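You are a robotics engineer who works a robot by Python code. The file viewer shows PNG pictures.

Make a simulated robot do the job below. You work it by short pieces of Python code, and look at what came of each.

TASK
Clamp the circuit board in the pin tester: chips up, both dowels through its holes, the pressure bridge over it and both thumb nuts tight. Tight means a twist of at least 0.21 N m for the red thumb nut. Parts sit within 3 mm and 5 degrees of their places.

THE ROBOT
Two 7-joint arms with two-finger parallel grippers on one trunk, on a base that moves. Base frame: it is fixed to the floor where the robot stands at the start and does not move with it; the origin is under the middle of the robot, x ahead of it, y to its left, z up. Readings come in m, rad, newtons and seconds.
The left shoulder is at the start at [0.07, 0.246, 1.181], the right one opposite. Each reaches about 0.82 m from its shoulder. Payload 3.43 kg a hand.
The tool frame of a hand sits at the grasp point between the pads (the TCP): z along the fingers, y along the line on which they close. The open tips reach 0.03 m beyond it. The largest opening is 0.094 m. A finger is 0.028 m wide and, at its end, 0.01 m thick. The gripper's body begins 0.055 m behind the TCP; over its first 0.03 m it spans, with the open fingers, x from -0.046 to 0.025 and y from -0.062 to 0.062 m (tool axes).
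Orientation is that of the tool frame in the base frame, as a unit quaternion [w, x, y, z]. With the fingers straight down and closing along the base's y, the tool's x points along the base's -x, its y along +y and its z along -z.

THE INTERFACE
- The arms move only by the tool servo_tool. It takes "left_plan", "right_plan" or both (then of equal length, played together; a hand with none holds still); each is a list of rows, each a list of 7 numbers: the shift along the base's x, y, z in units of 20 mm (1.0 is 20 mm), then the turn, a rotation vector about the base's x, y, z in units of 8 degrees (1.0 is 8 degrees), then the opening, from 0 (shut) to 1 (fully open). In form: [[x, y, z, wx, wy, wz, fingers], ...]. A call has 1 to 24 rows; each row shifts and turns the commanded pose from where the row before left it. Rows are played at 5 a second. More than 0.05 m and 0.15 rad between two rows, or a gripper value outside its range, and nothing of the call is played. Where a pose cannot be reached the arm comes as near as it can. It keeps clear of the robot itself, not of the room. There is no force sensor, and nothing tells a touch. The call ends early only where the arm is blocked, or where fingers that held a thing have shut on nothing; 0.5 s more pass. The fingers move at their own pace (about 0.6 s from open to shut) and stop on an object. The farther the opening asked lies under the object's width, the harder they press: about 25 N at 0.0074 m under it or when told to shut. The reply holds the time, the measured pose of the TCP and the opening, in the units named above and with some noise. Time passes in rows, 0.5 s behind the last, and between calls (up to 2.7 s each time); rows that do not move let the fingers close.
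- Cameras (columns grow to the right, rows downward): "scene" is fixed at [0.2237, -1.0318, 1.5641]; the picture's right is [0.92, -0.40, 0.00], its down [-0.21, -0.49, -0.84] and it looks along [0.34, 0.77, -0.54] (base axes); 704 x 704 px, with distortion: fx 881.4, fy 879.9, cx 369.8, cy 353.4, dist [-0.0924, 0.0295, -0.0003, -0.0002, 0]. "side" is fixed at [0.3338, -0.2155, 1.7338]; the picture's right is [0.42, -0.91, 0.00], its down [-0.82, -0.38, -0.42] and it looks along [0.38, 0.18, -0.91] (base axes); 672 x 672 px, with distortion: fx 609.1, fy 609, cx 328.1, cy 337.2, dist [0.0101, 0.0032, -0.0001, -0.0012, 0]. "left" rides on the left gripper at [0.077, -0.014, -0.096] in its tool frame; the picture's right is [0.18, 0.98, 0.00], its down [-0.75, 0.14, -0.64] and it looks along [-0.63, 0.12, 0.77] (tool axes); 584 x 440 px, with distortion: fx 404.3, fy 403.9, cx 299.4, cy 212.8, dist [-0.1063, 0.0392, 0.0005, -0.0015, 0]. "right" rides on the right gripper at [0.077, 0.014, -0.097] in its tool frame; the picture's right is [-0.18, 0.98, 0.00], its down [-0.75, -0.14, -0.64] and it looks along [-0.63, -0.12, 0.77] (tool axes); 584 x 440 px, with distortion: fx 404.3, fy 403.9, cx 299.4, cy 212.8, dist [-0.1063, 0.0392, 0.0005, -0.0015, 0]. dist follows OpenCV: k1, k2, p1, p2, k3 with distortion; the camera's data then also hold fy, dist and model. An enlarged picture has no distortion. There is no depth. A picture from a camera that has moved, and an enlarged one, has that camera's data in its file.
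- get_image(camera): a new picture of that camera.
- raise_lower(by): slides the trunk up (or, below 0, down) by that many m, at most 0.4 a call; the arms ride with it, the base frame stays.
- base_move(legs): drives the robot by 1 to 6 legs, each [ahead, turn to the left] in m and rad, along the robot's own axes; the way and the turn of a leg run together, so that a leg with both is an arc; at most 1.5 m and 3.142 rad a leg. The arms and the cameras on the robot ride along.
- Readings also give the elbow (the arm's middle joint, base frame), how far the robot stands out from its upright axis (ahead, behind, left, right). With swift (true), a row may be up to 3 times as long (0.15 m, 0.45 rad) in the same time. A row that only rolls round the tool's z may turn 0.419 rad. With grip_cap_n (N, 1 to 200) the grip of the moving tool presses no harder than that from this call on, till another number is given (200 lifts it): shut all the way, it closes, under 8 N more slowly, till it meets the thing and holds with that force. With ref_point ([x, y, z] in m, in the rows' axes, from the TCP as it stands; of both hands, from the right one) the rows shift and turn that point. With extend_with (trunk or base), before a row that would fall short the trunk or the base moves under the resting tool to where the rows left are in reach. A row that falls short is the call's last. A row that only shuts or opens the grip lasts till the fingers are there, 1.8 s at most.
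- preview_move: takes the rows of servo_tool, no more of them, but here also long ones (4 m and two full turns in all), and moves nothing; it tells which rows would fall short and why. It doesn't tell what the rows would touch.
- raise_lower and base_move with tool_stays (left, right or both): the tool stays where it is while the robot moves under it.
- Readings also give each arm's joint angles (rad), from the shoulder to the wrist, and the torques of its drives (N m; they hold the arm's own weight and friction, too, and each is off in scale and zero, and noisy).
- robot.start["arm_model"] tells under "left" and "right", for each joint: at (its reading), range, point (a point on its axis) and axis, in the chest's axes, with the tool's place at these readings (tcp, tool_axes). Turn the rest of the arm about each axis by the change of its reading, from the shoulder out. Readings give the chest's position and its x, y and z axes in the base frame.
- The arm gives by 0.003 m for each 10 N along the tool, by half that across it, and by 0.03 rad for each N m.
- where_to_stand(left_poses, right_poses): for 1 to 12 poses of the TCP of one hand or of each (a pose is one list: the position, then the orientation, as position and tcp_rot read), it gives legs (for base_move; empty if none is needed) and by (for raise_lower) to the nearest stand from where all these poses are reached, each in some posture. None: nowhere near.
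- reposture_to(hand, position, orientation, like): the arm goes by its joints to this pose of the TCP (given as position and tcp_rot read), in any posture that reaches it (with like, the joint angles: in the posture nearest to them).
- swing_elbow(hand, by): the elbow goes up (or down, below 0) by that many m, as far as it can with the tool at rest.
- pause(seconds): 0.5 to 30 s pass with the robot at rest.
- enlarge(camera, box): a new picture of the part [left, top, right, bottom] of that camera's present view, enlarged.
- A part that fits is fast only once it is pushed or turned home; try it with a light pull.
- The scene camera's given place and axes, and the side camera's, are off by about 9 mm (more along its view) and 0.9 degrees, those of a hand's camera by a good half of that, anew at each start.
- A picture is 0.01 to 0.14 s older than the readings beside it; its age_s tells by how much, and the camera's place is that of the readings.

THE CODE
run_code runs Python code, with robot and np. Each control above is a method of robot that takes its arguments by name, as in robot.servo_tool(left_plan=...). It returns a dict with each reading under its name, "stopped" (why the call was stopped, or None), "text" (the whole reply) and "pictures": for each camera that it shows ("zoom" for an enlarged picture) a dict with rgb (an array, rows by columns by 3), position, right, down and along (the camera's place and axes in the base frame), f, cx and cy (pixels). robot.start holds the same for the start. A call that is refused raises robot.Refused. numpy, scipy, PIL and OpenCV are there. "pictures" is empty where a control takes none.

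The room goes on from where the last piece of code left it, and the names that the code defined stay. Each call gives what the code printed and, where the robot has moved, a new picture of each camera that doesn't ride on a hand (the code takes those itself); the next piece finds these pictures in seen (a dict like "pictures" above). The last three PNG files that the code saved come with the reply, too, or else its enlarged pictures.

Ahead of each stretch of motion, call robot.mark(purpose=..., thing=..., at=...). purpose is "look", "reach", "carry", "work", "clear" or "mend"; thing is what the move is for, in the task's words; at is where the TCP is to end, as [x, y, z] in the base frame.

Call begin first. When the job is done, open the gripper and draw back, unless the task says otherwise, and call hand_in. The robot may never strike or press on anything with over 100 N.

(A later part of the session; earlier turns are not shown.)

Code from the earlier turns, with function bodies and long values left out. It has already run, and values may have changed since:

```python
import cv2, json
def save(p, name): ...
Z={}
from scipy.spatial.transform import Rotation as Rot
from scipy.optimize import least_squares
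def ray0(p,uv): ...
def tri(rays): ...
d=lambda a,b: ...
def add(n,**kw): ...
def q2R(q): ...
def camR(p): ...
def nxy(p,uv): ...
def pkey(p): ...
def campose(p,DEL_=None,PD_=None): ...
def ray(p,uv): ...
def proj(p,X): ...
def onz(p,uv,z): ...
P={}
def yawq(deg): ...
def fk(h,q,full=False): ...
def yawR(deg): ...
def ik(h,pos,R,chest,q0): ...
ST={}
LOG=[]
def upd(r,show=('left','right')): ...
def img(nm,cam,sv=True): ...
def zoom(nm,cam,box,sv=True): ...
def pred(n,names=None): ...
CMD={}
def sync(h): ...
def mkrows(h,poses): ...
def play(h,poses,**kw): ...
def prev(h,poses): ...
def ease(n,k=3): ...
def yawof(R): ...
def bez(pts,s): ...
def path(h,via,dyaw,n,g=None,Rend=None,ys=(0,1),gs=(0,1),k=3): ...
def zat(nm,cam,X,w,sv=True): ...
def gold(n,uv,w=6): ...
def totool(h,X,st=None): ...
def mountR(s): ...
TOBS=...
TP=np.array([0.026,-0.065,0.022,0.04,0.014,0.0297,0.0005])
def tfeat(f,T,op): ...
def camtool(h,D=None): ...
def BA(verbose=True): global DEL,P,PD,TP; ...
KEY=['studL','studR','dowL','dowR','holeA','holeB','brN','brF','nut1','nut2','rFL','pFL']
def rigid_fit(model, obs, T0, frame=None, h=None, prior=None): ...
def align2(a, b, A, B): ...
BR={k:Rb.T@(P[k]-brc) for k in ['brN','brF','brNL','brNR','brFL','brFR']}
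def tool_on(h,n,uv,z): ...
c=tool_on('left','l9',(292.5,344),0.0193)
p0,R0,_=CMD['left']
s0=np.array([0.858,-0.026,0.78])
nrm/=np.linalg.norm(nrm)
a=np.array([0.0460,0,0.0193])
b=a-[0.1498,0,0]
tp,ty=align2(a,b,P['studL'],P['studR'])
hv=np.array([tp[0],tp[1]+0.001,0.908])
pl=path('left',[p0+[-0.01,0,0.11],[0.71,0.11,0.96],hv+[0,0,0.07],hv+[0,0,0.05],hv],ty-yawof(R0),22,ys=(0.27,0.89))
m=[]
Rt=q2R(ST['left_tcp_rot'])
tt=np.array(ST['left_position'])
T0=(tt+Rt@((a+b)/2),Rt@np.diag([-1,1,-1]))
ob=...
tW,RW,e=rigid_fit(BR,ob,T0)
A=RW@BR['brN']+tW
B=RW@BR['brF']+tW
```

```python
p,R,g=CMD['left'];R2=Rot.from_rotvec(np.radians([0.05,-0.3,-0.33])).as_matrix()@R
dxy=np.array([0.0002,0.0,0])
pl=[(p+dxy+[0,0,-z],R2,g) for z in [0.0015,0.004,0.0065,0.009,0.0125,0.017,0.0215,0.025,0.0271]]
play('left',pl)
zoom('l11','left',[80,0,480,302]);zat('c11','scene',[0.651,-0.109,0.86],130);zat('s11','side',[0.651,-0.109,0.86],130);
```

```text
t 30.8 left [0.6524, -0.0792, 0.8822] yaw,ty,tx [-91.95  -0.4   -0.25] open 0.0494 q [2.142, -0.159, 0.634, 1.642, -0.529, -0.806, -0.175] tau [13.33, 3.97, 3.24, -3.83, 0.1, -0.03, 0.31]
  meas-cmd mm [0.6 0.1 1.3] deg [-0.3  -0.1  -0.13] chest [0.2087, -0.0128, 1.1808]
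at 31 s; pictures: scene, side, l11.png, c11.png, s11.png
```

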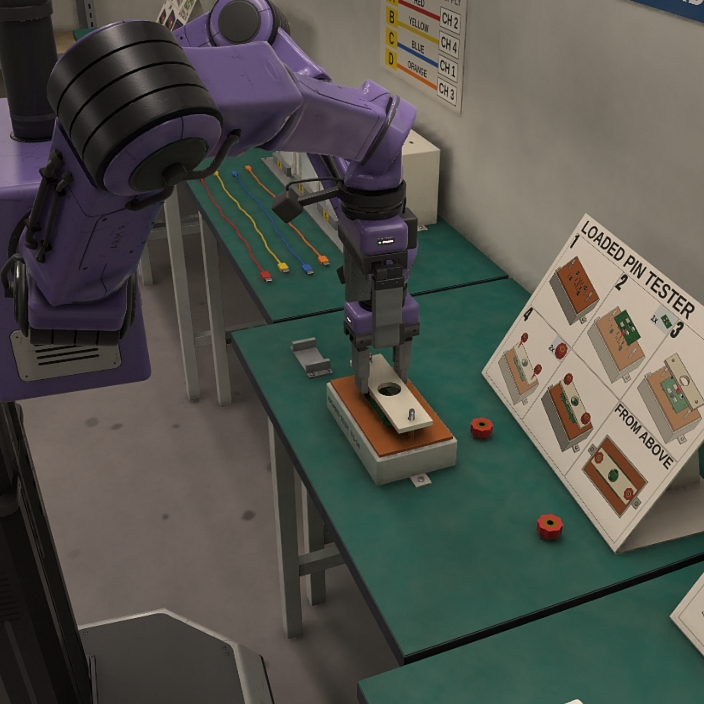

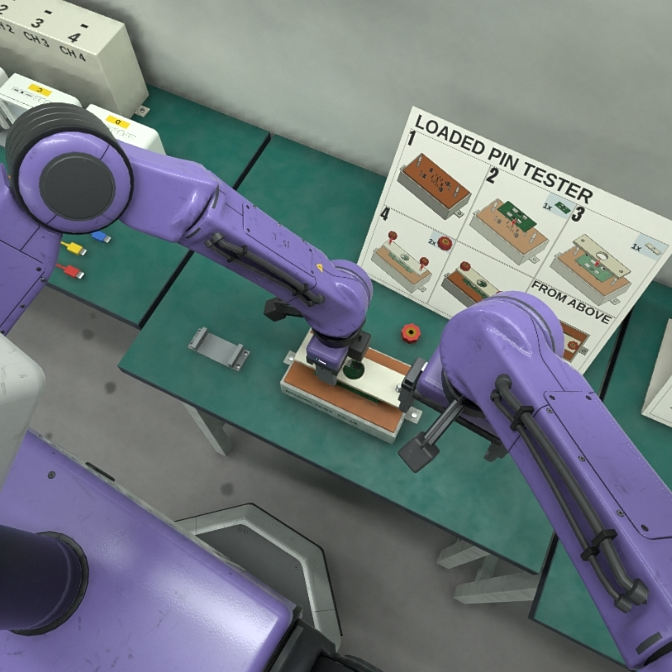

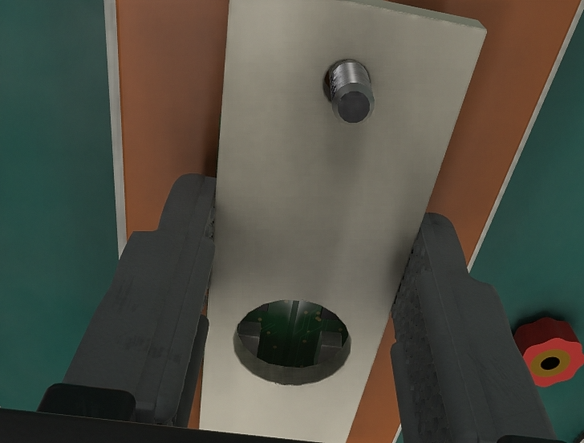

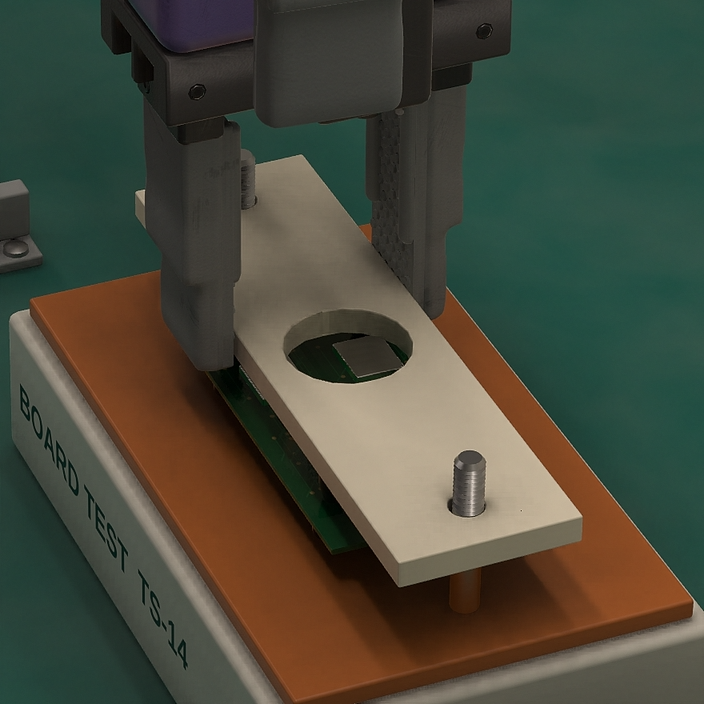

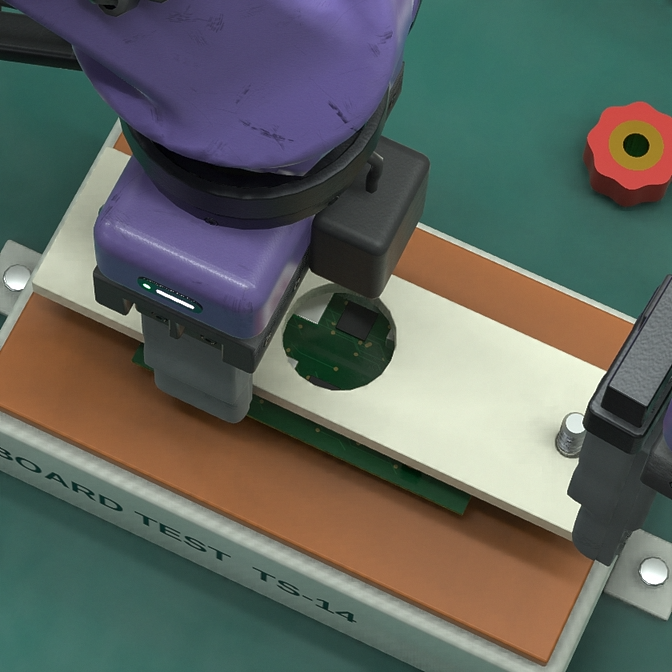

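```python
p,R,g=CMD['left'];park=np.array([0.65,0.16,1.07])
robot.mark(purpose='clear',thing='pressure bridge',at=park.tolist())
CMD['left'][2]=0.72
pl=[(p,R,0.72)]+path('left',[p+[0,0,0.09],p+[0,0.0,0.14],park],0,11,g=0.72)
play('left',pl)
zat('s12','side',[0.651,-0.109,0.86],130);zat('c12','scene',[0.651,-0.109,0.86],130);img('left12','left');
def lobes(n,c,sv=None):
    # top-face outline of a nut, by the red channel, on the plane of its top
    a=Z[n]['rgb'].astype(np.float32);th=np.radians(np.arange(0,360,2));rr=np.arange(0.0115,0.0195,0.0001)
    o,C=campose(Z[n]);X=c+np.stack([np.outer(np.cos(th),rr),np.outer(np.sin(th),rr),np.zeros((len(th),len(rr)))],-1)
    q=(X-o)@C;u=(Z[n]['f']*q[...,0]/q[...,2]+Z[n]['cx']-0.5).astype(np.float32);v=(Z[n]['f']*q[...,1]/q[...,2]+Z[n]['cy']-0.5).astype(np.float32)
    s=cv2.remap(a[...,0],u,v,cv2.INTER_LINEAR);ref=np.median(s[:,:10]);r=rr[np.argmax(s<ref*0.85,1)]
    A=np.stack([np.ones_like(th),np.cos(th),np.sin(th),np.cos(8*th),np.sin(8*th)],1);k=np.linalg.lstsq(A,r,rcond=None)[0]
    return dict(r=k[0],dc=k[1:3],amp=np.hypot(k[3],k[4]),lobe=np.degrees(np.arctan2(k[4],k[3]))/8,rms=np.std(A@k-r))
for k in ['nut1','nut2']:
    zat('c12'+k,'scene',P[k],60,False);print(k,lobes('c12'+k,P[k]))
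zat('s12n','side',P['nut1'],60,False);print(lobes('s12n',P['nut1']))
zat('r12n','right',P['nut2'],98,False);print(lobes('r12n',P['nut2']))
print(ST['right_position'],ST['right_tcp_rot'],[l['right_position'] for l in LOG[-6:]])
```

```text
t 34.0 left [0.6498, 0.1604, 1.0683] yaw,ty,tx [-91.78  -0.08  -0.24] open 0.0676 q [2.815, 0.632, 0.4, 2.133, -0.463, -1.262, -0.414] tau [11.45, -3.87, 4.84, -5.49, 0.14, 0.02, 0.32]
  meas-cmd mm [-0.2  0.4 -1.7] deg [-0.24 -0.08  0.04] chest [0.2088, -0.0126, 1.1806]
nut1 {'r': np.float64(0.015101111111111084), 'dc': array([-0.0003, -0.0004]), 'amp': np.float64(0.0007470572474367498), 'lobe': np.float64(14.266162653812065), 'rms': np.float64(0.00011135345512124224)}
nut2 {'r': np.float64(0.015112777777777753), 'dc': array([-0.0001, -0.0003]), 'amp': np.float64(0.0007496592764204633), 'lobe': np.float64(6.8122256141541335), 'rms': np.float64(7.004419474184955e-05)}
{'r': np.float64(0.015124444444444421), 'dc': array([-0.0003, -0.0001]), 'amp': np.float64(0.0007517335036087843), 'lobe': np.float64(14.32012225333213), 'rms': np.float64(6.788993194616828e-05)}
{'r': np.float64(0.015070555555555535), 'dc': array([ 0.0012, -0.0005]), 'amp': np.float64(0.0006573359198668884), 'lobe': np.float64(6.784920270663265), 'rms': np.float64(0.00024997985986511384)}
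[0.5547, -0.259, 1.1046] [0.001, 0.059, 0.998, 0.001] [[0.5545, -0.2592, 1.1046], [0.5548, -0.2591, 1.1046], [0.5549, -0.2591, 1.1045], [0.5548, -0.2593, 1.1045], [0.5547, -0.2591, 1.1047], [0.5547, -0.259, 1.1046]]
at 34 s; pictures: scene, side, s12.png, c12.png, left12.png
```

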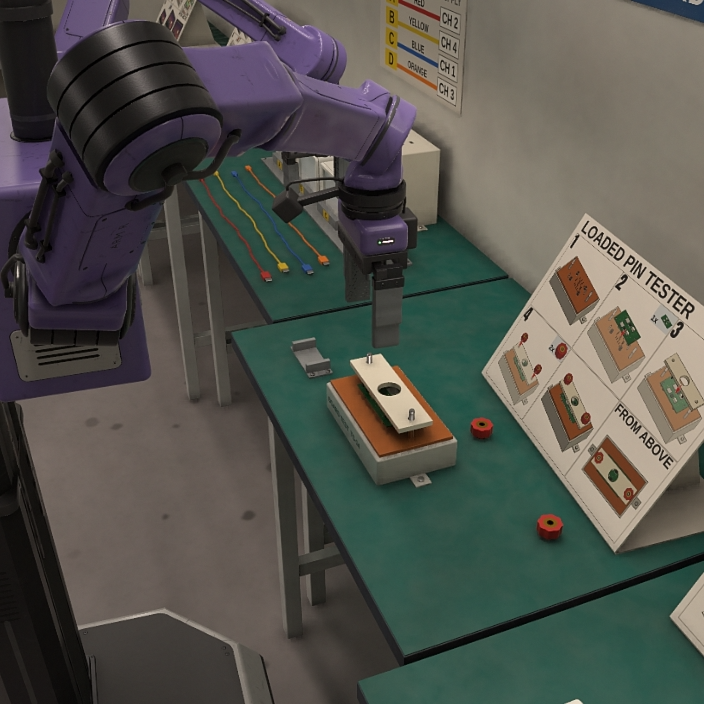

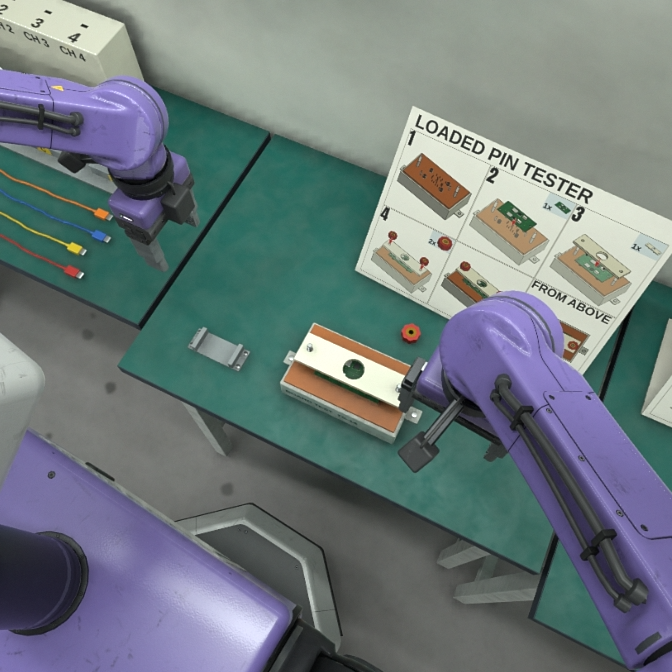

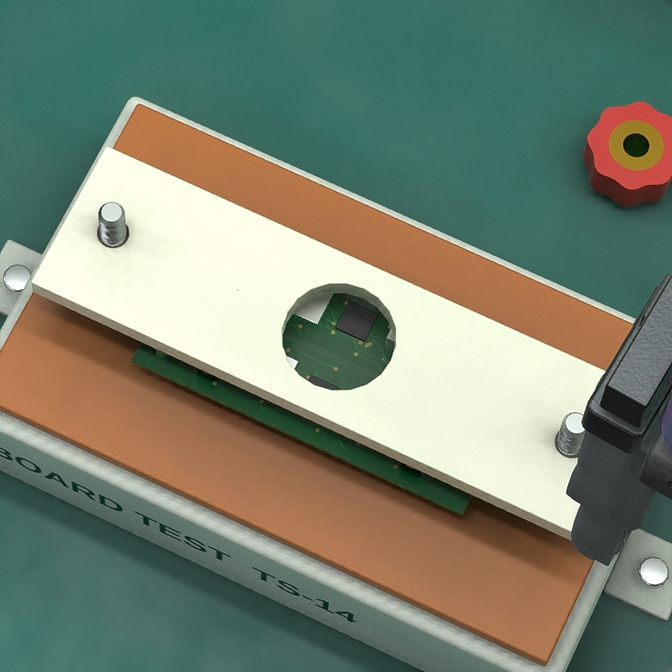

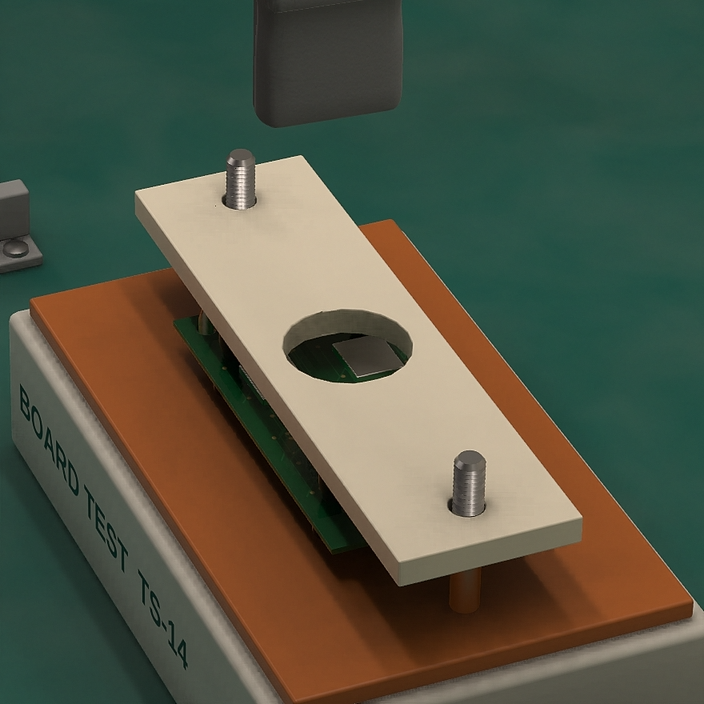

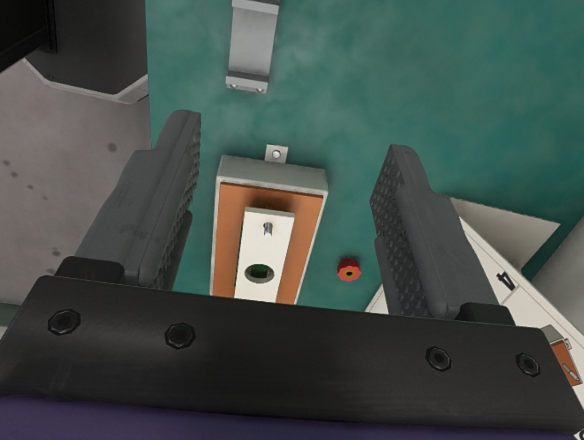

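```python
sync('right');p,R,g=CMD['right'];n2=P['nut2'].copy()
hv=np.array([n2[0],n2[1],0.855])
pl=path('right',[hv+[-0.02,0,0.2],hv+[0,0,0.1],hv],119.3-yawof(R),18,g=0.55)
prev('right',pl)
robot.mark(purpose='reach',thing='thumb nut',at=[float(n2[0]),float(n2[1]),0.818])
play('right',pl)
zat('r13','right',n2,130);zat('c13','scene',n2+[0,0,0.06],150);img('right13','right');pred('r13');pred('c13');pred('right13')
```

```text
18 rows max step 0.024287730095483417 0.14195346002491818
every row is in reach
t 38.3 right [0.7516, -0.3759, 0.8574] yaw,ty,tx [119.23   0.12  -0.2 ] open 0.051 q [1.658, 0.737, 1.031, 1.314, -0.998, -1.332, -1.309] tau [16.61, 0.17, 7.39, -1.67, -0.05, 0.06, 0.0]
  meas-cmd mm [0.4 1.  2.4] deg [-0.2   0.12 -0.07] chest [0.21, -0.013, 1.18]
r13 {'nut2': (291.5, 225.5)}
c13 {'nut1': (4.6, 61.0), 'nut2': (322.8, 518.8)}
right13 {'pBR': (286.6, 390.5), 'pFR': (429.8, 411.4), 'nut1': (176.5, 361.5), 'nut2': (300.0, 113.2), 'scR': (365.9, 333.3)}
at 38 s; pictures: scene, side, r13.png, c13.png, right13.png
```

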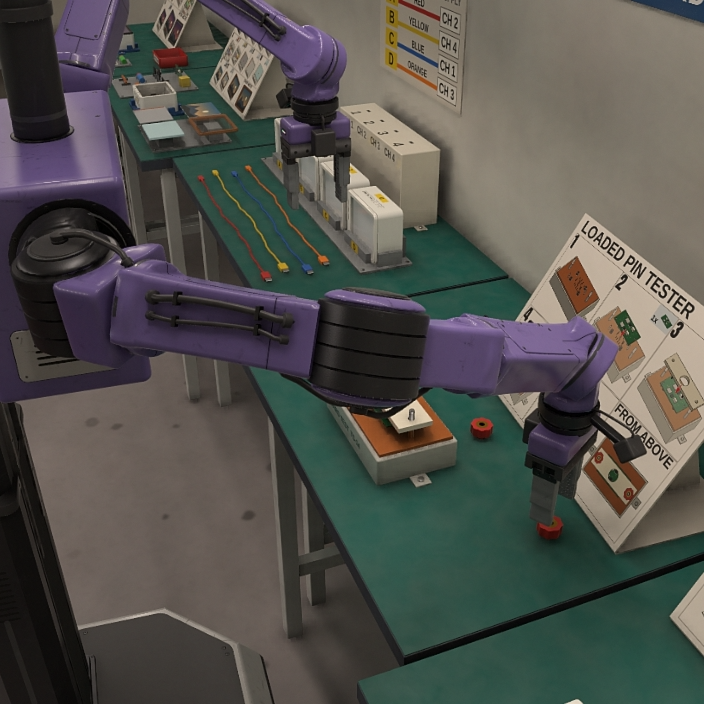

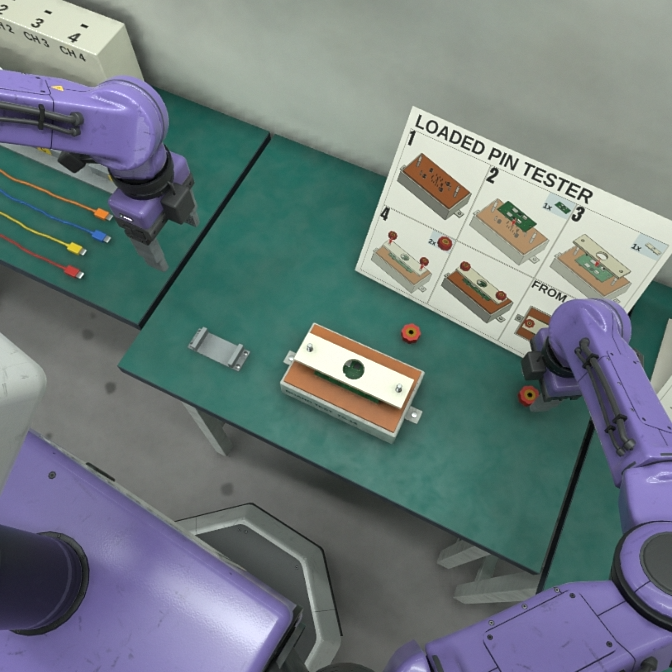

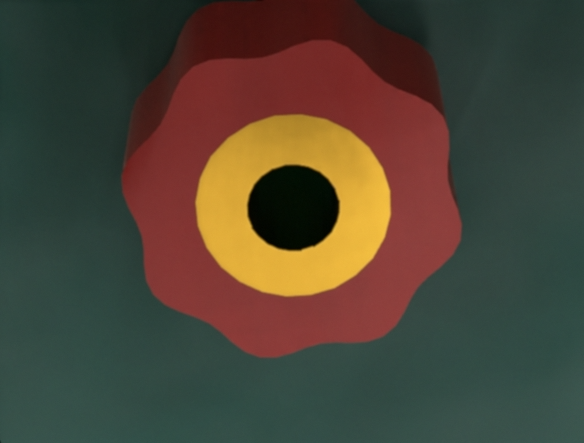

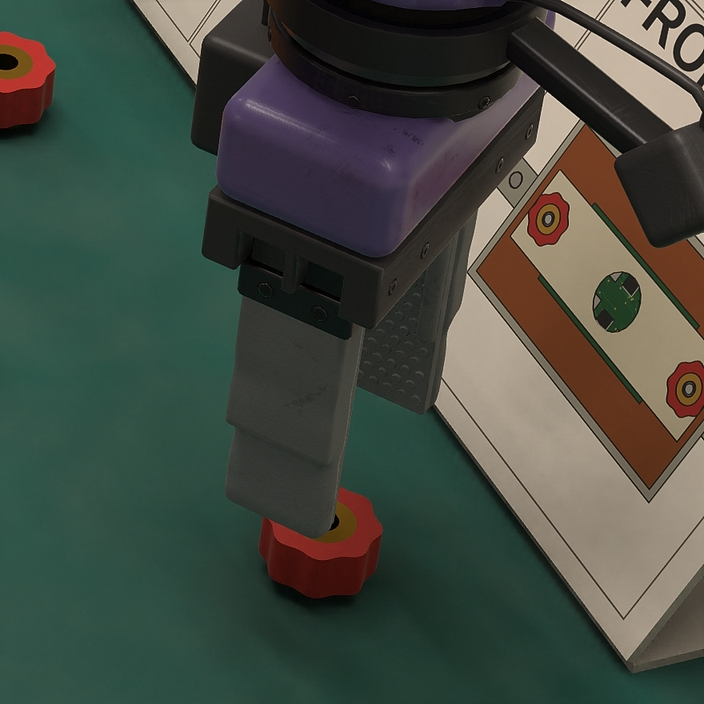

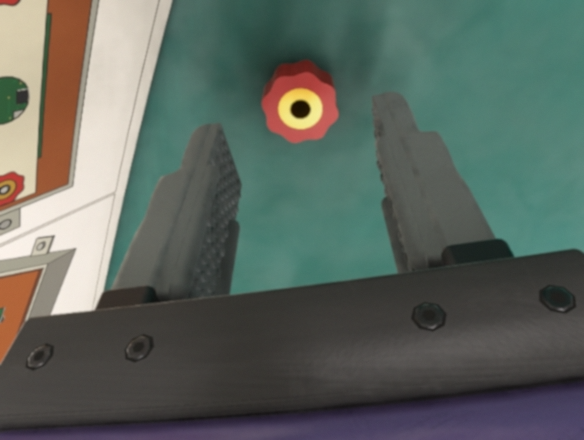

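```python
add('r13',nut2=(293.6,208.3))
zat('c13h','scene',n2+[0,0,0.085],110);zat('s13','side',n2+[0,0,0.04],90);zoom('r13f','right',[170,70,440,274])
Rt=q2R(ST['right_tcp_rot']);tt=np.array(ST['right_position'])
for f in ['s+2','s+1','s-1','s-2','t+','t-']:
    X=tt+Rt@tfeat(f,TP,ST['right_opening']);print(f,proj('c13h',X),proj('s13',X),proj('r13f',X))
pred('s13')
t,R=fk('right',ST['right_joint angles']);print('fk',np.array(ST['chest axes']).T@t+ST['chest position'],totool('right',Z['r13']['position']),ST['right_elbow'])
```

```text
s+2 [394.1911 353.9063] [638.2127 376.1946] [838.4196 531.3405]
s+1 [438.0487 304.0091] [615.0593 287.6407] [545.1453 563.2056]
s-1 [540.6862 187.2377] [560.2459  77.9975] [-84.7644 631.6471]
s-2 [581.1482 141.2037] [538.3914  -5.5888] [-313.5907  656.5098]
t+ [312.0086 676.353 ] [403.5097 471.714 ] [428.6576  71.1767]
t- [434.9391 529.0298] [347.29   234.3051] [102.8606 128.885 ]
s13 {'nut2': (275.0, 401.0)}
fk [ 0.7516 -0.3777  0.8565] [ 0.0776  0.0153 -0.0949] [0.4578, -0.47, 1.1845]
at 38 s; pictures: c13h.png, s13.png, r13f.png
```

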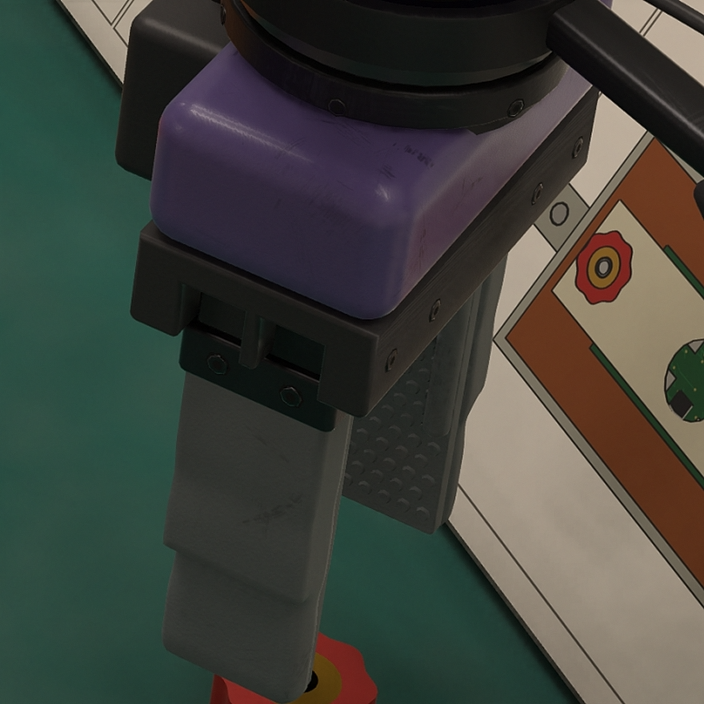

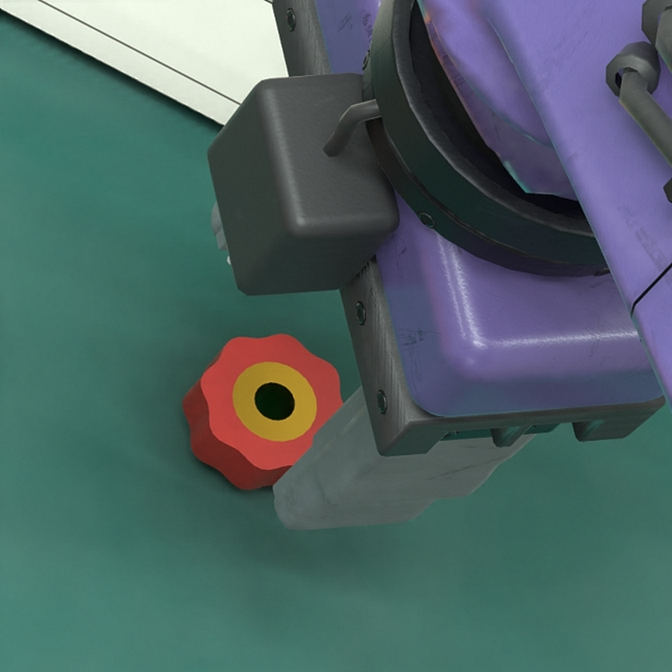

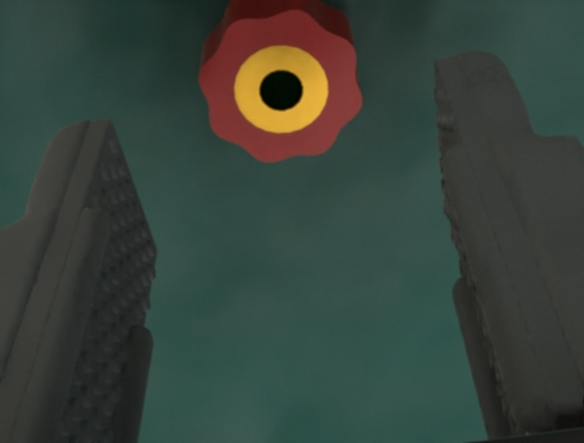

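```python
def tfeat(f,T,op):
    s=1 if f[1]=='+' else -1
    if f[0] in 'sb': return np.array([T[0]*(1 if f[0]=='s' else -1),s*T[1+int(f[2])],T[1]])
    return np.array([T[4],s*(op/2+T[6]),T[5]])
TOBS+=[('c13h','right','s+2',(391,360),2e-4),('c13h','right','s+1',(435,310),2e-4),('c13h','right','s-1',(537,194),2e-4),('c13h','right','s-2',(578.5,147),2e-4),('c13h','right','t-',(433,534),6e-4),
('s13','right','b+2',(382,402),3e-4),('s13','right','b+1',(361,312.5),3e-4),('s13','right','b-2',(291.5,18),3e-4),('r13f','right','t-',(110,120),4e-4),('r13f','right','t+',(435,61),4e-4)]
add('s13',nut2=(274.5,401.3))
BA(KEY)
def handpose(h,obs):
    M={f:tfeat(f,TP,ST[h+'_opening']) for _,f,_ in obs}
    return rigid_fit(M,obs,(np.array(ST[h+'_position']),q2R(ST[h+'_tcp_rot'])),prior=[0.01]*3+[0.0005]*3)
th,Rh,e=handpose('right',[(n,f,uv) for n,h,f,uv,s in TOBS if n in('c13h','s13') and f[0]!='t']);print(th,e)
print('nut in tool (fixed)',Rh.T@(P['nut2']-th),'(hand cam)',tool_on('right','r13',(293.6,208.3),th[2]-P['nut2'][2]))
```

```text
scene [-0.0104 -0.0043 -0.0061 -0.0025  0.0027 -0.005 ] [0.0013 0.0012 0.0012 0.001  0.001  0.0009]
side [-0.0025  0.0054 -0.0007 -0.0105  0.0004  0.0006] [0.0016 0.0015 0.0009 0.0015 0.0016 0.0008]
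left [ 0.0014 -0.0012 -0.0056  0.0023  0.0083  0.0029] [0.0002 0.0004 0.0005 0.0013 0.0012 0.0011]
right [-0.0012  0.0029  0.0018 -0.0063  0.0023  0.0057] [0.0002 0.0004 0.0005 0.0012 0.0011 0.0012]
TP [ 0.0244 -0.0642  0.0216  0.0394  0.0136  0.0297  0.0009]
studL [ 0.6529 -0.0344  0.8773] [0.0003 0.0003 0.0006]
studR [ 0.6491 -0.184   0.8773] [0.0003 0.0003 0.0006]
dowL [ 0.6312 -0.0609  0.8504] [0.0003 0.0003 0.0006]
dowR [ 0.6558 -0.1573  0.8505] [0.0003 0.0003 0.0006]
pFL [ 0.5984 -0.0131  0.831 ] [0.0003 0.0003 0.0006]
holeA [0.6084 0.1689 0.8021] [0.0003 0.0004 0.0006]
holeB [0.6397 0.0743 0.8021] [0.0003 0.0003 0.0006]
brN [0.7578 0.0776 0.801 ] [0.0004 0.0004 0.0007]
brF [0.9071 0.0912 0.801 ] [0.0005 0.0005 0.0007]
nut1 [ 0.775  -0.163   0.8007] [0.0004 0.0003 0.0007]
nut2 [ 0.7517 -0.3772  0.8007] [0.0003 0.0003 0.0007]
rFL [ 0.6326 -0.0748  0.8403] [0.0003 0.0003 0.0006]
rms 0.5123678200740819 big [('pBR', 'r0_test', array([-0.3, -2. ]))]
known [ 0.1 -0.6  0.5 -0.2 -0.2 -0.1  0.6  0.6 -0.1 -0.5 -0.1 -0.6  0.   0.3 -0.3  0.6  0.1  0.4  0.4 -0.   0.2 -0.4 -0.1 -0.3 -0.2  0.3  0.2 -0.6 -0.5  0.2  0.2
 -0.2 -0.4  0.9  0.1 -0.1  0.  -0.4 -0.3  0.3  0.4  0.6 -0.  -0.4 -0.4  0.  -0.2  0.2 -0.1  0.1  0.6 -0.8 -0.2 -0.1 -0.3 -0.2 -0.2 -0.2 -0.2 -0.  -0.1  0.
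 -0.5 -0.9 -0.4 -0.6]
pose noise mm [[-0.1, -0.1, -0.4], [0.4, -0.3, -0.3], [-0.1, -0.4, 0.4], [0.3, 0.4, 0.1], [0.3, 0.3, -0.1], [0.3, 0.2, -0.1], [-0.4, 0.8, 0.2], [0.4, -0.3, -0.2], [-0.2, -0.8, -0.5]]
[ 0.7514 -0.3767  0.8569] [-0.02  0.06 -0.01  0.03  0.13 -0.13 -0.03  0.01 -0.02 -0.03 -0.02  0.03 -0.01  0.05 -0.   -0.01 -0.01 -0.    0.02 -0.01]
nut in tool (fixed) [ 0.0004 -0.0003  0.0562] (hand cam) [ 0.0003 -0.0001  0.0562]
at 38 s; pictures: none, as the robot has not moved
```

```python
CMD['right'][0]=th.copy();n2=P['nut2'].copy();gp=np.array([n2[0],n2[1],0.8178])
pl=path('right',[gp],0,5,g=0.48);pl+=[(gp,pl[-1][1],0.22)]
play('right',pl,grip_cap_n=20)
zoom('r14','right',[190,70,430,251]);zat('c14','scene',n2+[0,0,0.04],130);zat('s14','side',n2+[0,0,0.03],90);
```

```text
t 40.4 right [0.752, -0.378, 0.818] yaw,ty,tx [119.17  -0.21   0.14] open 0.0308 q [1.581, 0.698, 1.014, 1.248, -1.028, -1.236, -1.363] tau [17.16, 0.53, 7.15, -1.72, -0.06, 0.12, 0.04]
  meas-cmd mm [ 0.3 -0.8  0.2] deg [ 0.14 -0.21 -0.13] chest [0.2099, -0.013, 1.18]
at 40 s; pictures: scene, side, r14.png, c14.png, s14.png
```

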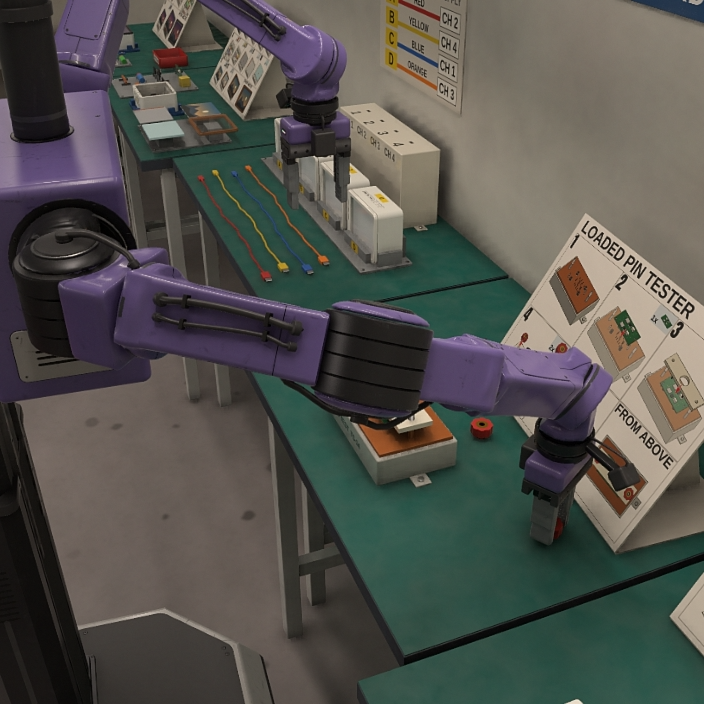

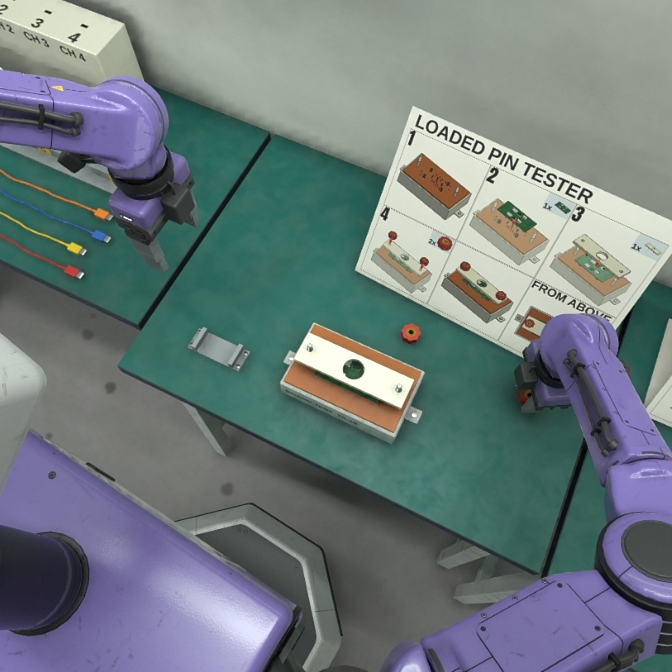

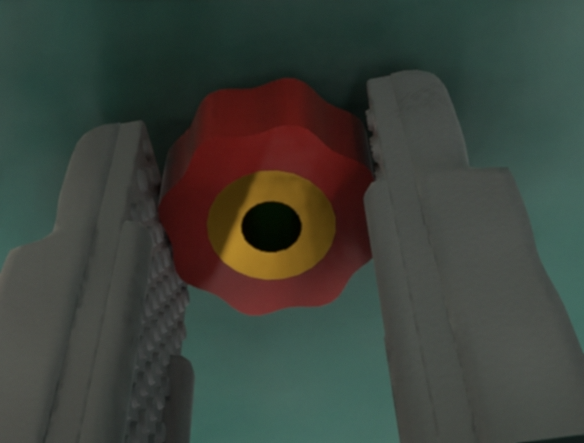

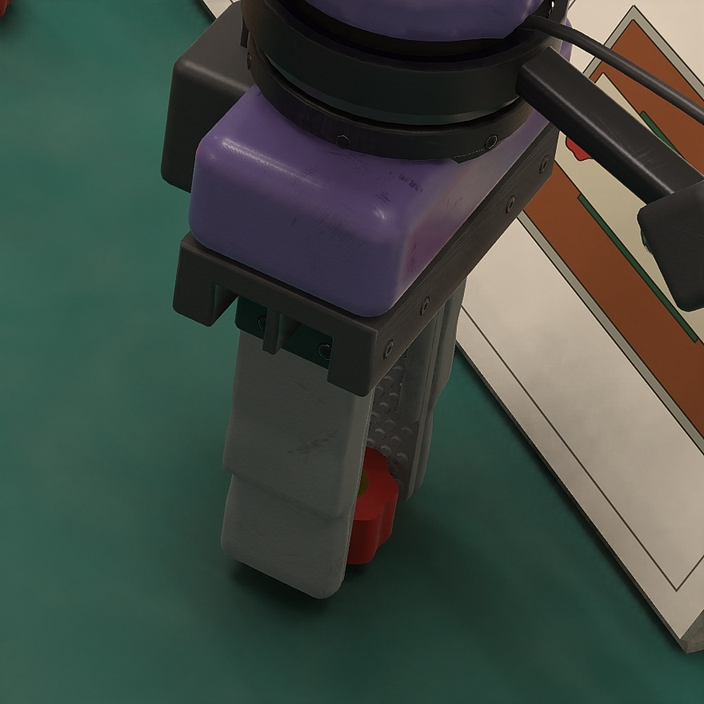

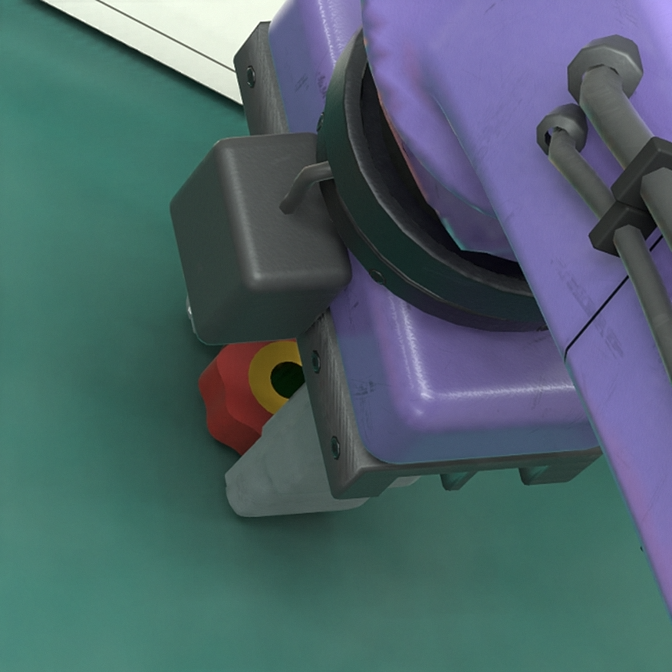

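```python
th,Rh,e=handpose('right',[('c14','s+2',(388.5,349)),('c14','s+1',(425,306)),('c14','s-1',(510.5,205)),('c14','s-2',(544.5,164.5)),('s14','b+2',(335.5,448)),('s14','b+1',(316,362)),('s14','b-2',(251,76))]);print(th,e)
nz=th[2]-P['nut2'][2];nt=tool_on('right','r14',(271.7,226.6),nz);print(nt)
print('brass dia',np.linalg.norm(tool_on('right','r14',(208,225),nz)-tool_on('right','r14',(336,225),nz)),'hole',np.linalg.norm(tool_on('right','r14',(241.5,226),nz)-tool_on('right','r14',(302,226),nz)))
def ikw(h,pos,R,q0):
    C=np.array(ST['chest axes']).T;return ik(h,C.T@(np.array(pos)-ST['chest position']),C.T@R,np.zeros(3),np.array(q0))
p,R,g=CMD['right'];S=P['studR'].copy();Y=215
hv=S+[0,0,0.025]-yawR(Y)@nt
pl=path('right',[p+[0,0,0.14],hv+[0.01,-0.03,0.05],hv+[0,0,0.04],hv],Y-yawof(R),16,ys=(0.04,0.94))
q=ST['right_joint angles']
for pp,RR_,g in pl:
    q,_=ikw('right',pp,RR_,q);print(pp,np.round(q,2))
prev('right',pl)
```

```text
[ 0.7513 -0.3772  0.8179] [-0.16  0.2  -0.08  0.07  0.04 -0.11  0.05 -0.07 -0.03  0.   -0.01 -0.08  0.13 -0.07 -0.01  0.01 -0.   -0.05  0.06  0.08]
[0.0003 0.0002 0.0172]
brass dia 0.017969093077433475 hole 0.00849992940055742
[ 0.7516 -0.3771  0.8235] [ 1.6   0.7   1.01  1.26 -1.02 -1.25 -1.35]
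[ 0.751  -0.376   0.8369] [ 1.62  0.72  1.02  1.29 -1.01 -1.28 -1.37]
[ 0.7486 -0.3717  0.8573] [ 1.66  0.74  1.03  1.34 -1.01 -1.33 -1.46]
[ 0.7438 -0.3633  0.8782] [ 1.7   0.77  1.05  1.4  -1.   -1.38 -1.54]
[ 0.7372 -0.3515  0.8967] [ 1.74  0.79  1.07  1.47 -1.   -1.42 -1.61]
[ 0.7291 -0.3369  0.9124] [ 1.77  0.8   1.08  1.54 -0.99 -1.46 -1.68]
[ 0.7199 -0.3204  0.9254] [ 1.79  0.81  1.1   1.61 -0.99 -1.49 -1.75]
[ 0.71   -0.3025  0.9359] [ 1.81  0.81  1.12  1.67 -0.99 -1.52 -1.81]
[ 0.6997 -0.2836  0.9439] [ 1.82  0.81  1.14  1.72 -0.99 -1.54 -1.88]
[ 0.6892 -0.264   0.9497] [ 1.82  0.8   1.15  1.78 -0.99 -1.56 -1.94]
[ 0.6785 -0.244   0.9532] [ 1.82  0.78  1.17  1.82 -0.99 -1.57 -2.01]
[ 0.6679 -0.2236  0.9537] [ 1.81  0.75  1.19  1.86 -1.   -1.57 -2.08]
[ 0.6577 -0.2035  0.9497] [ 1.79  0.72  1.21  1.89 -1.02 -1.57 -2.15]
[ 0.6505 -0.1882  0.9378] [ 1.76  0.69  1.22  1.91 -1.05 -1.55 -2.23]
[ 0.6489 -0.1843  0.9252] [ 1.73  0.68  1.21  1.9  -1.09 -1.53 -2.23]
[ 0.6488 -0.184   0.9195] [ 1.72  0.68  1.21  1.9  -1.1  -1.52 -2.23]
16 rows max step 0.022967605207979545 0.1374716126879486
every row is in reach
at 40 s; pictures: scene, side
```

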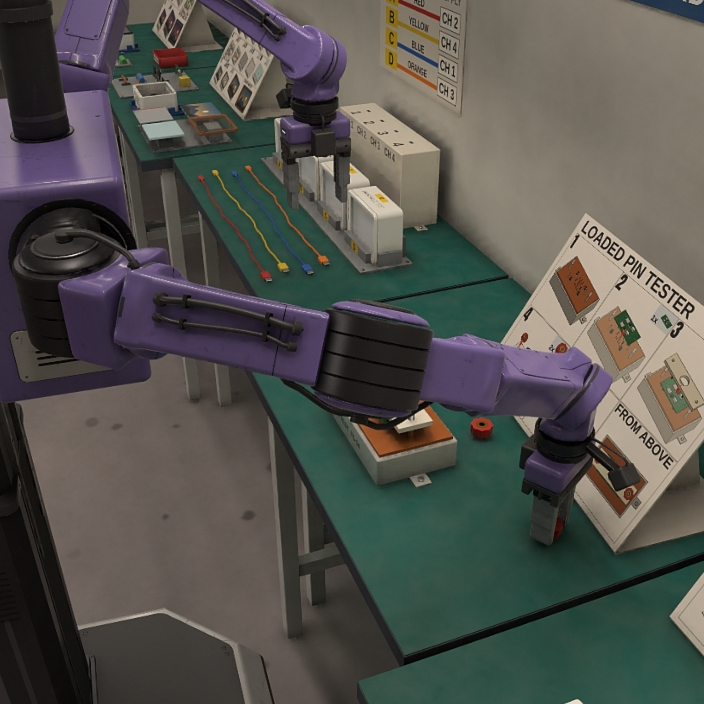

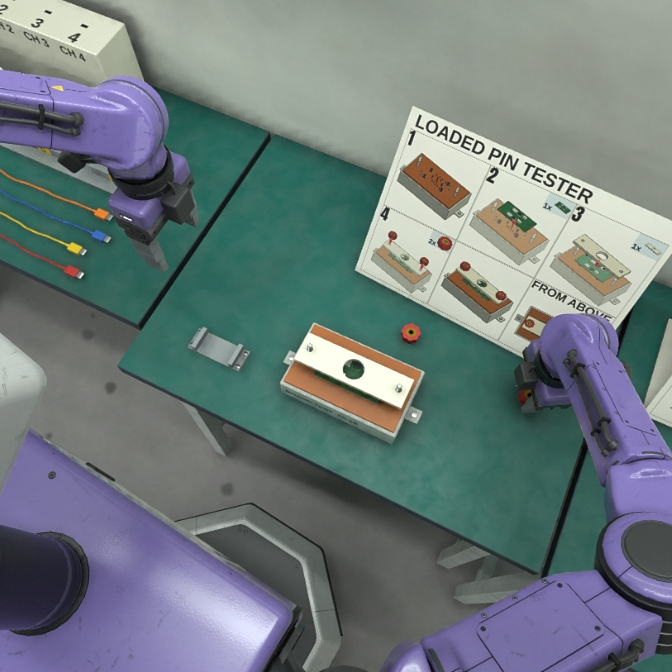

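```python
Y=230;hv=S+[0,0,0.025]-yawR(Y)@nt
pl=path('right',[p+[0,0,0.14],hv+[0.01,-0.03,0.04],hv+[0,0,0.035],hv],Y-yawof(R),17,ys=(0.03,0.96))
robot.mark(purpose='carry',thing='thumb nut',at=(hv-[0,0,0.008]).tolist())
play('right',pl)
zoom('r15','right',[130,0,490,271]);zat('c15','scene',S+[0,0,0.05],130);zat('s15','side',S+[0,0,0.05],100);pred('r15');pred('c15');pred('s15')
Rt=q2R(ST['right_tcp_rot']);tt=np.array(ST['right_position'])
for f in ['b+2','b+1','b-1','b-2']:
    X=tt+Rt@tfeat(f,TP,ST['right_opening']);print(f,proj('c15',X),proj('s15',X))
print('nut',proj('c15',tt+Rt@nt),proj('s15',tt+Rt@nt))
```

```text
t 44.4 right [0.6493, -0.1845, 0.9182] yaw,ty,tx [-129.84    0.1     0.21] open 0.0308 q [1.663, 0.689, 1.255, 1.895, -1.126, -1.55, -2.484] tau [13.94, -0.48, 8.61, -0.5, 0.06, -0.04, 0.01]
  meas-cmd mm [ 0.5 -0.4 -1.3] deg [0.21 0.1  0.16] chest [0.2105, -0.0111, 1.1846]
r15 {'studR': (274.6, 214.0), 'dowR': (209.6, 84.9), 'pBR': (460.6, 38.0), 'pFR': (216.0, 288.1), 'rFR': (117.0, 110.4), 'scR': (346.5, 156.6)}
c15 {'studL': (116.8, 214.1), 'studR': (345.6, 516.7), 'dowL': (81.7, 364.0), 'dowR': (320.0, 538.6), 'pBL': (268.2, 279.4), 'pBR': (569.4, 660.7), 'brN': (282.8, 171.1), 'brF': (687.7, 52.9), 'brNL': (200.3, 146.1), 'brNR': (283.4, 222.6), 'brFL': (682.0, 7.7), 'rFL': (107.1, 421.0), 'rBL': (236.7, 391.2), 'scL': (65.3, 415.7), 'rFR': (206.9, 561.9), 'rBR': (340.7, 529.2)}
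s15 {'studR': (312.0, 415.1), 'dowR': (202.0, 383.1), 'pBR': (461.6, 320.2), 'nut1': (390.2, 53.6), 'rFR': (97.8, 465.7), 'rBR': (165.0, 327.1), 'scR': (412.6, 607.5)}
b+2 [504.0294 236.7243] [607.5542 260.7332]
b+1 [428.2385 224.4403] [528.748  296.6897]
b-1 [246.5499 194.9927] [334.7677 385.196 ]
b-2 [172.6755 183.0194] [253.7811 422.1474]
nut [350.8899 438.5421] [325.9275 376.9555]
at 44 s; pictures: scene, side, r15.png, c15.png, s15.png
```

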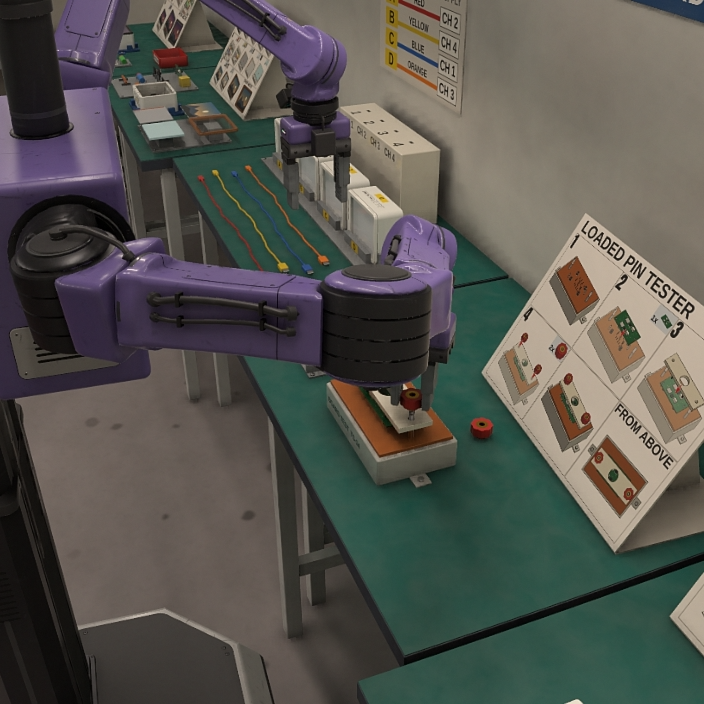

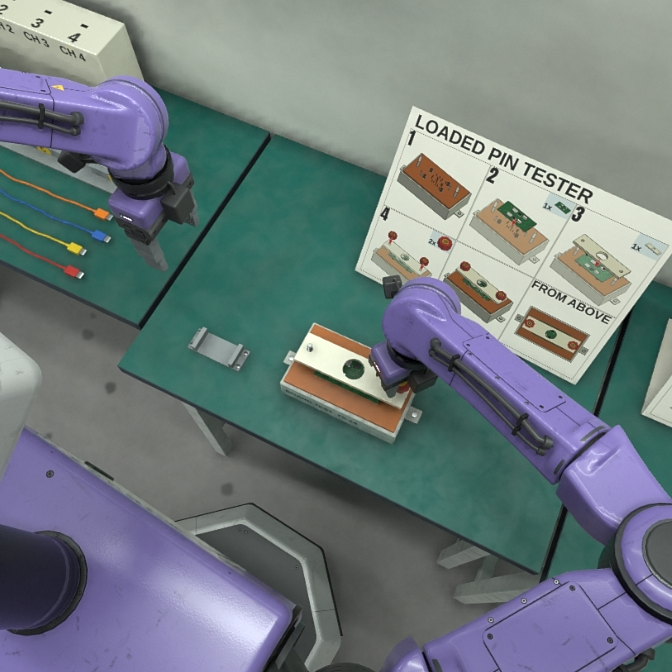

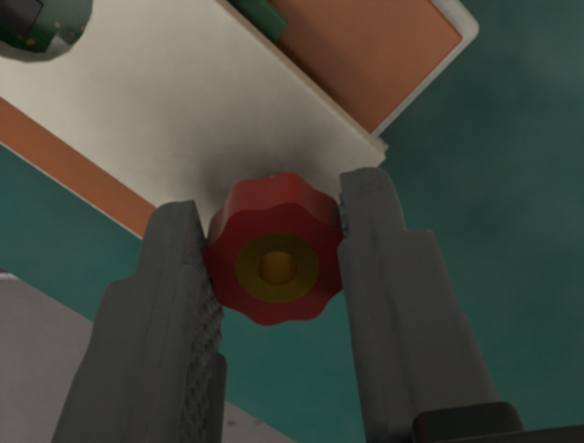

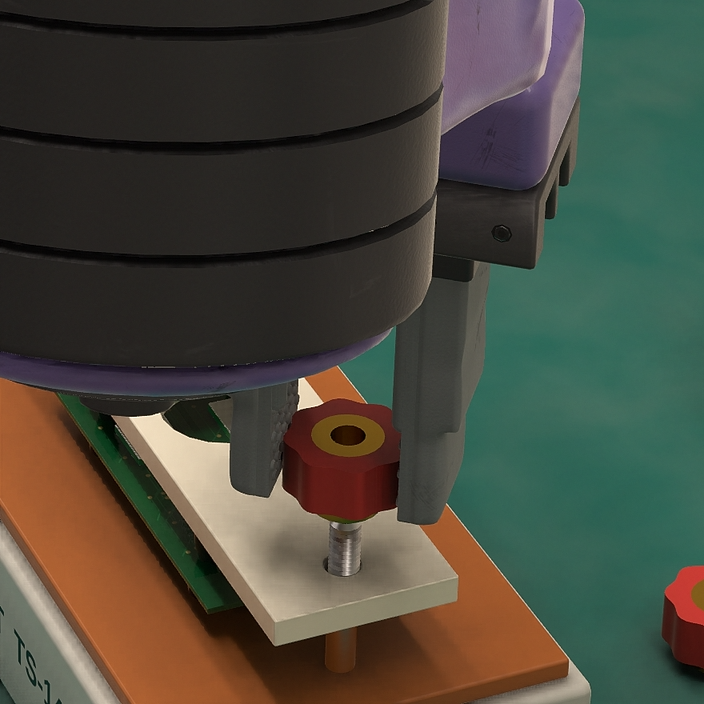

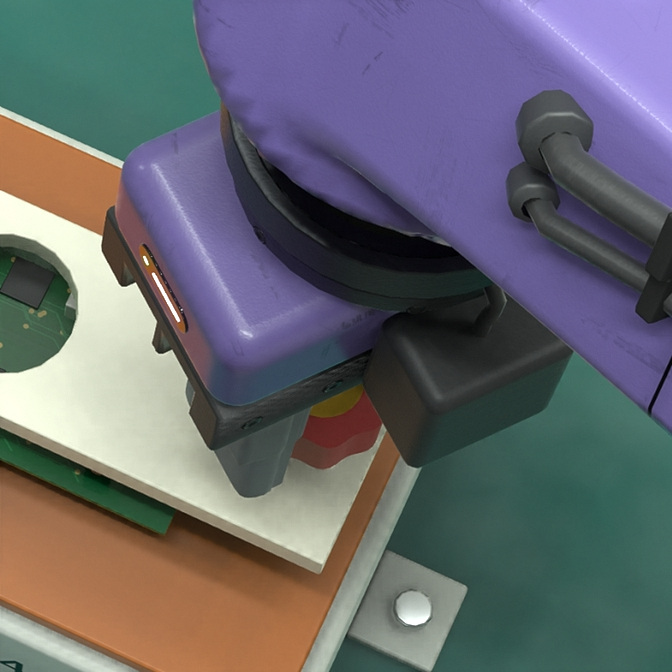

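```python
ob=[('c12','brFL',(583,515)),('c12','brFR',(399,560.5)),('c12','brNR',(135,191)),('c12','brNL',(303,155)),('c12','c',(347.5,345.5)),('s12','brNL',(107,147)),('s12','brNR',(32,283)),('s12','c',(339,336.5)),('s15','brFR',(321,564))]
tBr,RBr,e=rigid_fit(BR,ob,(np.array([0.651,-0.109,0.862]),T0[1]));print('bridge',tBr,Rot.from_matrix(RBr).as_euler('zyx',degrees=True),e)
def toolfit(h,M,obs,wobs=(),sig_rot=0.001):
    # tool pose from tool points seen by fixed cameras, and world points seen by the hand camera
    t0=np.array(ST[h+'_position']);R0=q2R(ST[h+'_tcp_rot'])
    def f(x):
        R=Rot.from_rotvec(x[3:]).as_matrix()@R0;t=t0+x[:3];r=[]
        for n,k,uv in obs:
            X=M[k] if k in M else tfeat(k,TP,ST[h+'_opening'])
            o,C=campose(Z[n]);c=C.T@(R@X+t-o);r+=list((c[:2]/c[2]-nxy(Z[n],uv))*c[2]/2e-4)
        for n,W,uv in wobs:
            o,C=camtool(h);c=C.T@(R.T@(W-t)-o);r+=list((c[:2]/c[2]-nxy(Z[n],uv))*c[2]/3e-4)
        return np.r_[r,x[:3]/0.001,x[3:]/sig_rot]
    s=least_squares(f,np.zeros(6),x_scale=1e-3)
    return t0+s.x[:3],Rot.from_rotvec(s.x[3:]).as_matrix()@R0,np.round(s.fun,1)
print(tool_on('right','r15',(277.5,268.7),nz))
th,Rh,e=toolfit('right',{'n':nt},[('c15','n',(348,435.3)),('c15','b+2',(502.5,233)),('s15','b-1',(333,385.5)),('s15','b-2',(252,422))],[('r15',P['pBR'],(460,40)),('r15',tBr+RBr@BR['brFL'],(385.5,157))])
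print(th,e);print('nut bottom - stud',(th+Rh@(nt+[0,0,0.02])-S)*1000)
zat('c15z','scene',S+[0,0,0.005],50);print(proj('c15z',th+Rh@nt),proj('c15z',S))
```

```text
bridge [ 0.6503 -0.1098  0.8631] [-91.5632   0.0065  -0.2128] [-0.29  0.16 -0.13 -0.01 -0.21  0.25 -0.28  0.1   0.   -0.07  0.05 -0.39 -0.08 -0.17  0.16 -0.19  0.39 -0.09]
[0.0002 0.0002 0.0172]
[ 0.6488 -0.1843  0.9192] [ 0.9 -0.2 -0.8  0.   0.2 -0.3  0.1  0.2  1.9 -1.4 -1.5  1.6 -0.5  0.2  1.  -0.  -0.2  0.1]
nut bottom - stud [-0.0683  0.0018  4.6745]
[358.2169 175.5866] [350.0066 387.5011]
at 44 s; pictures: c15z.png
```

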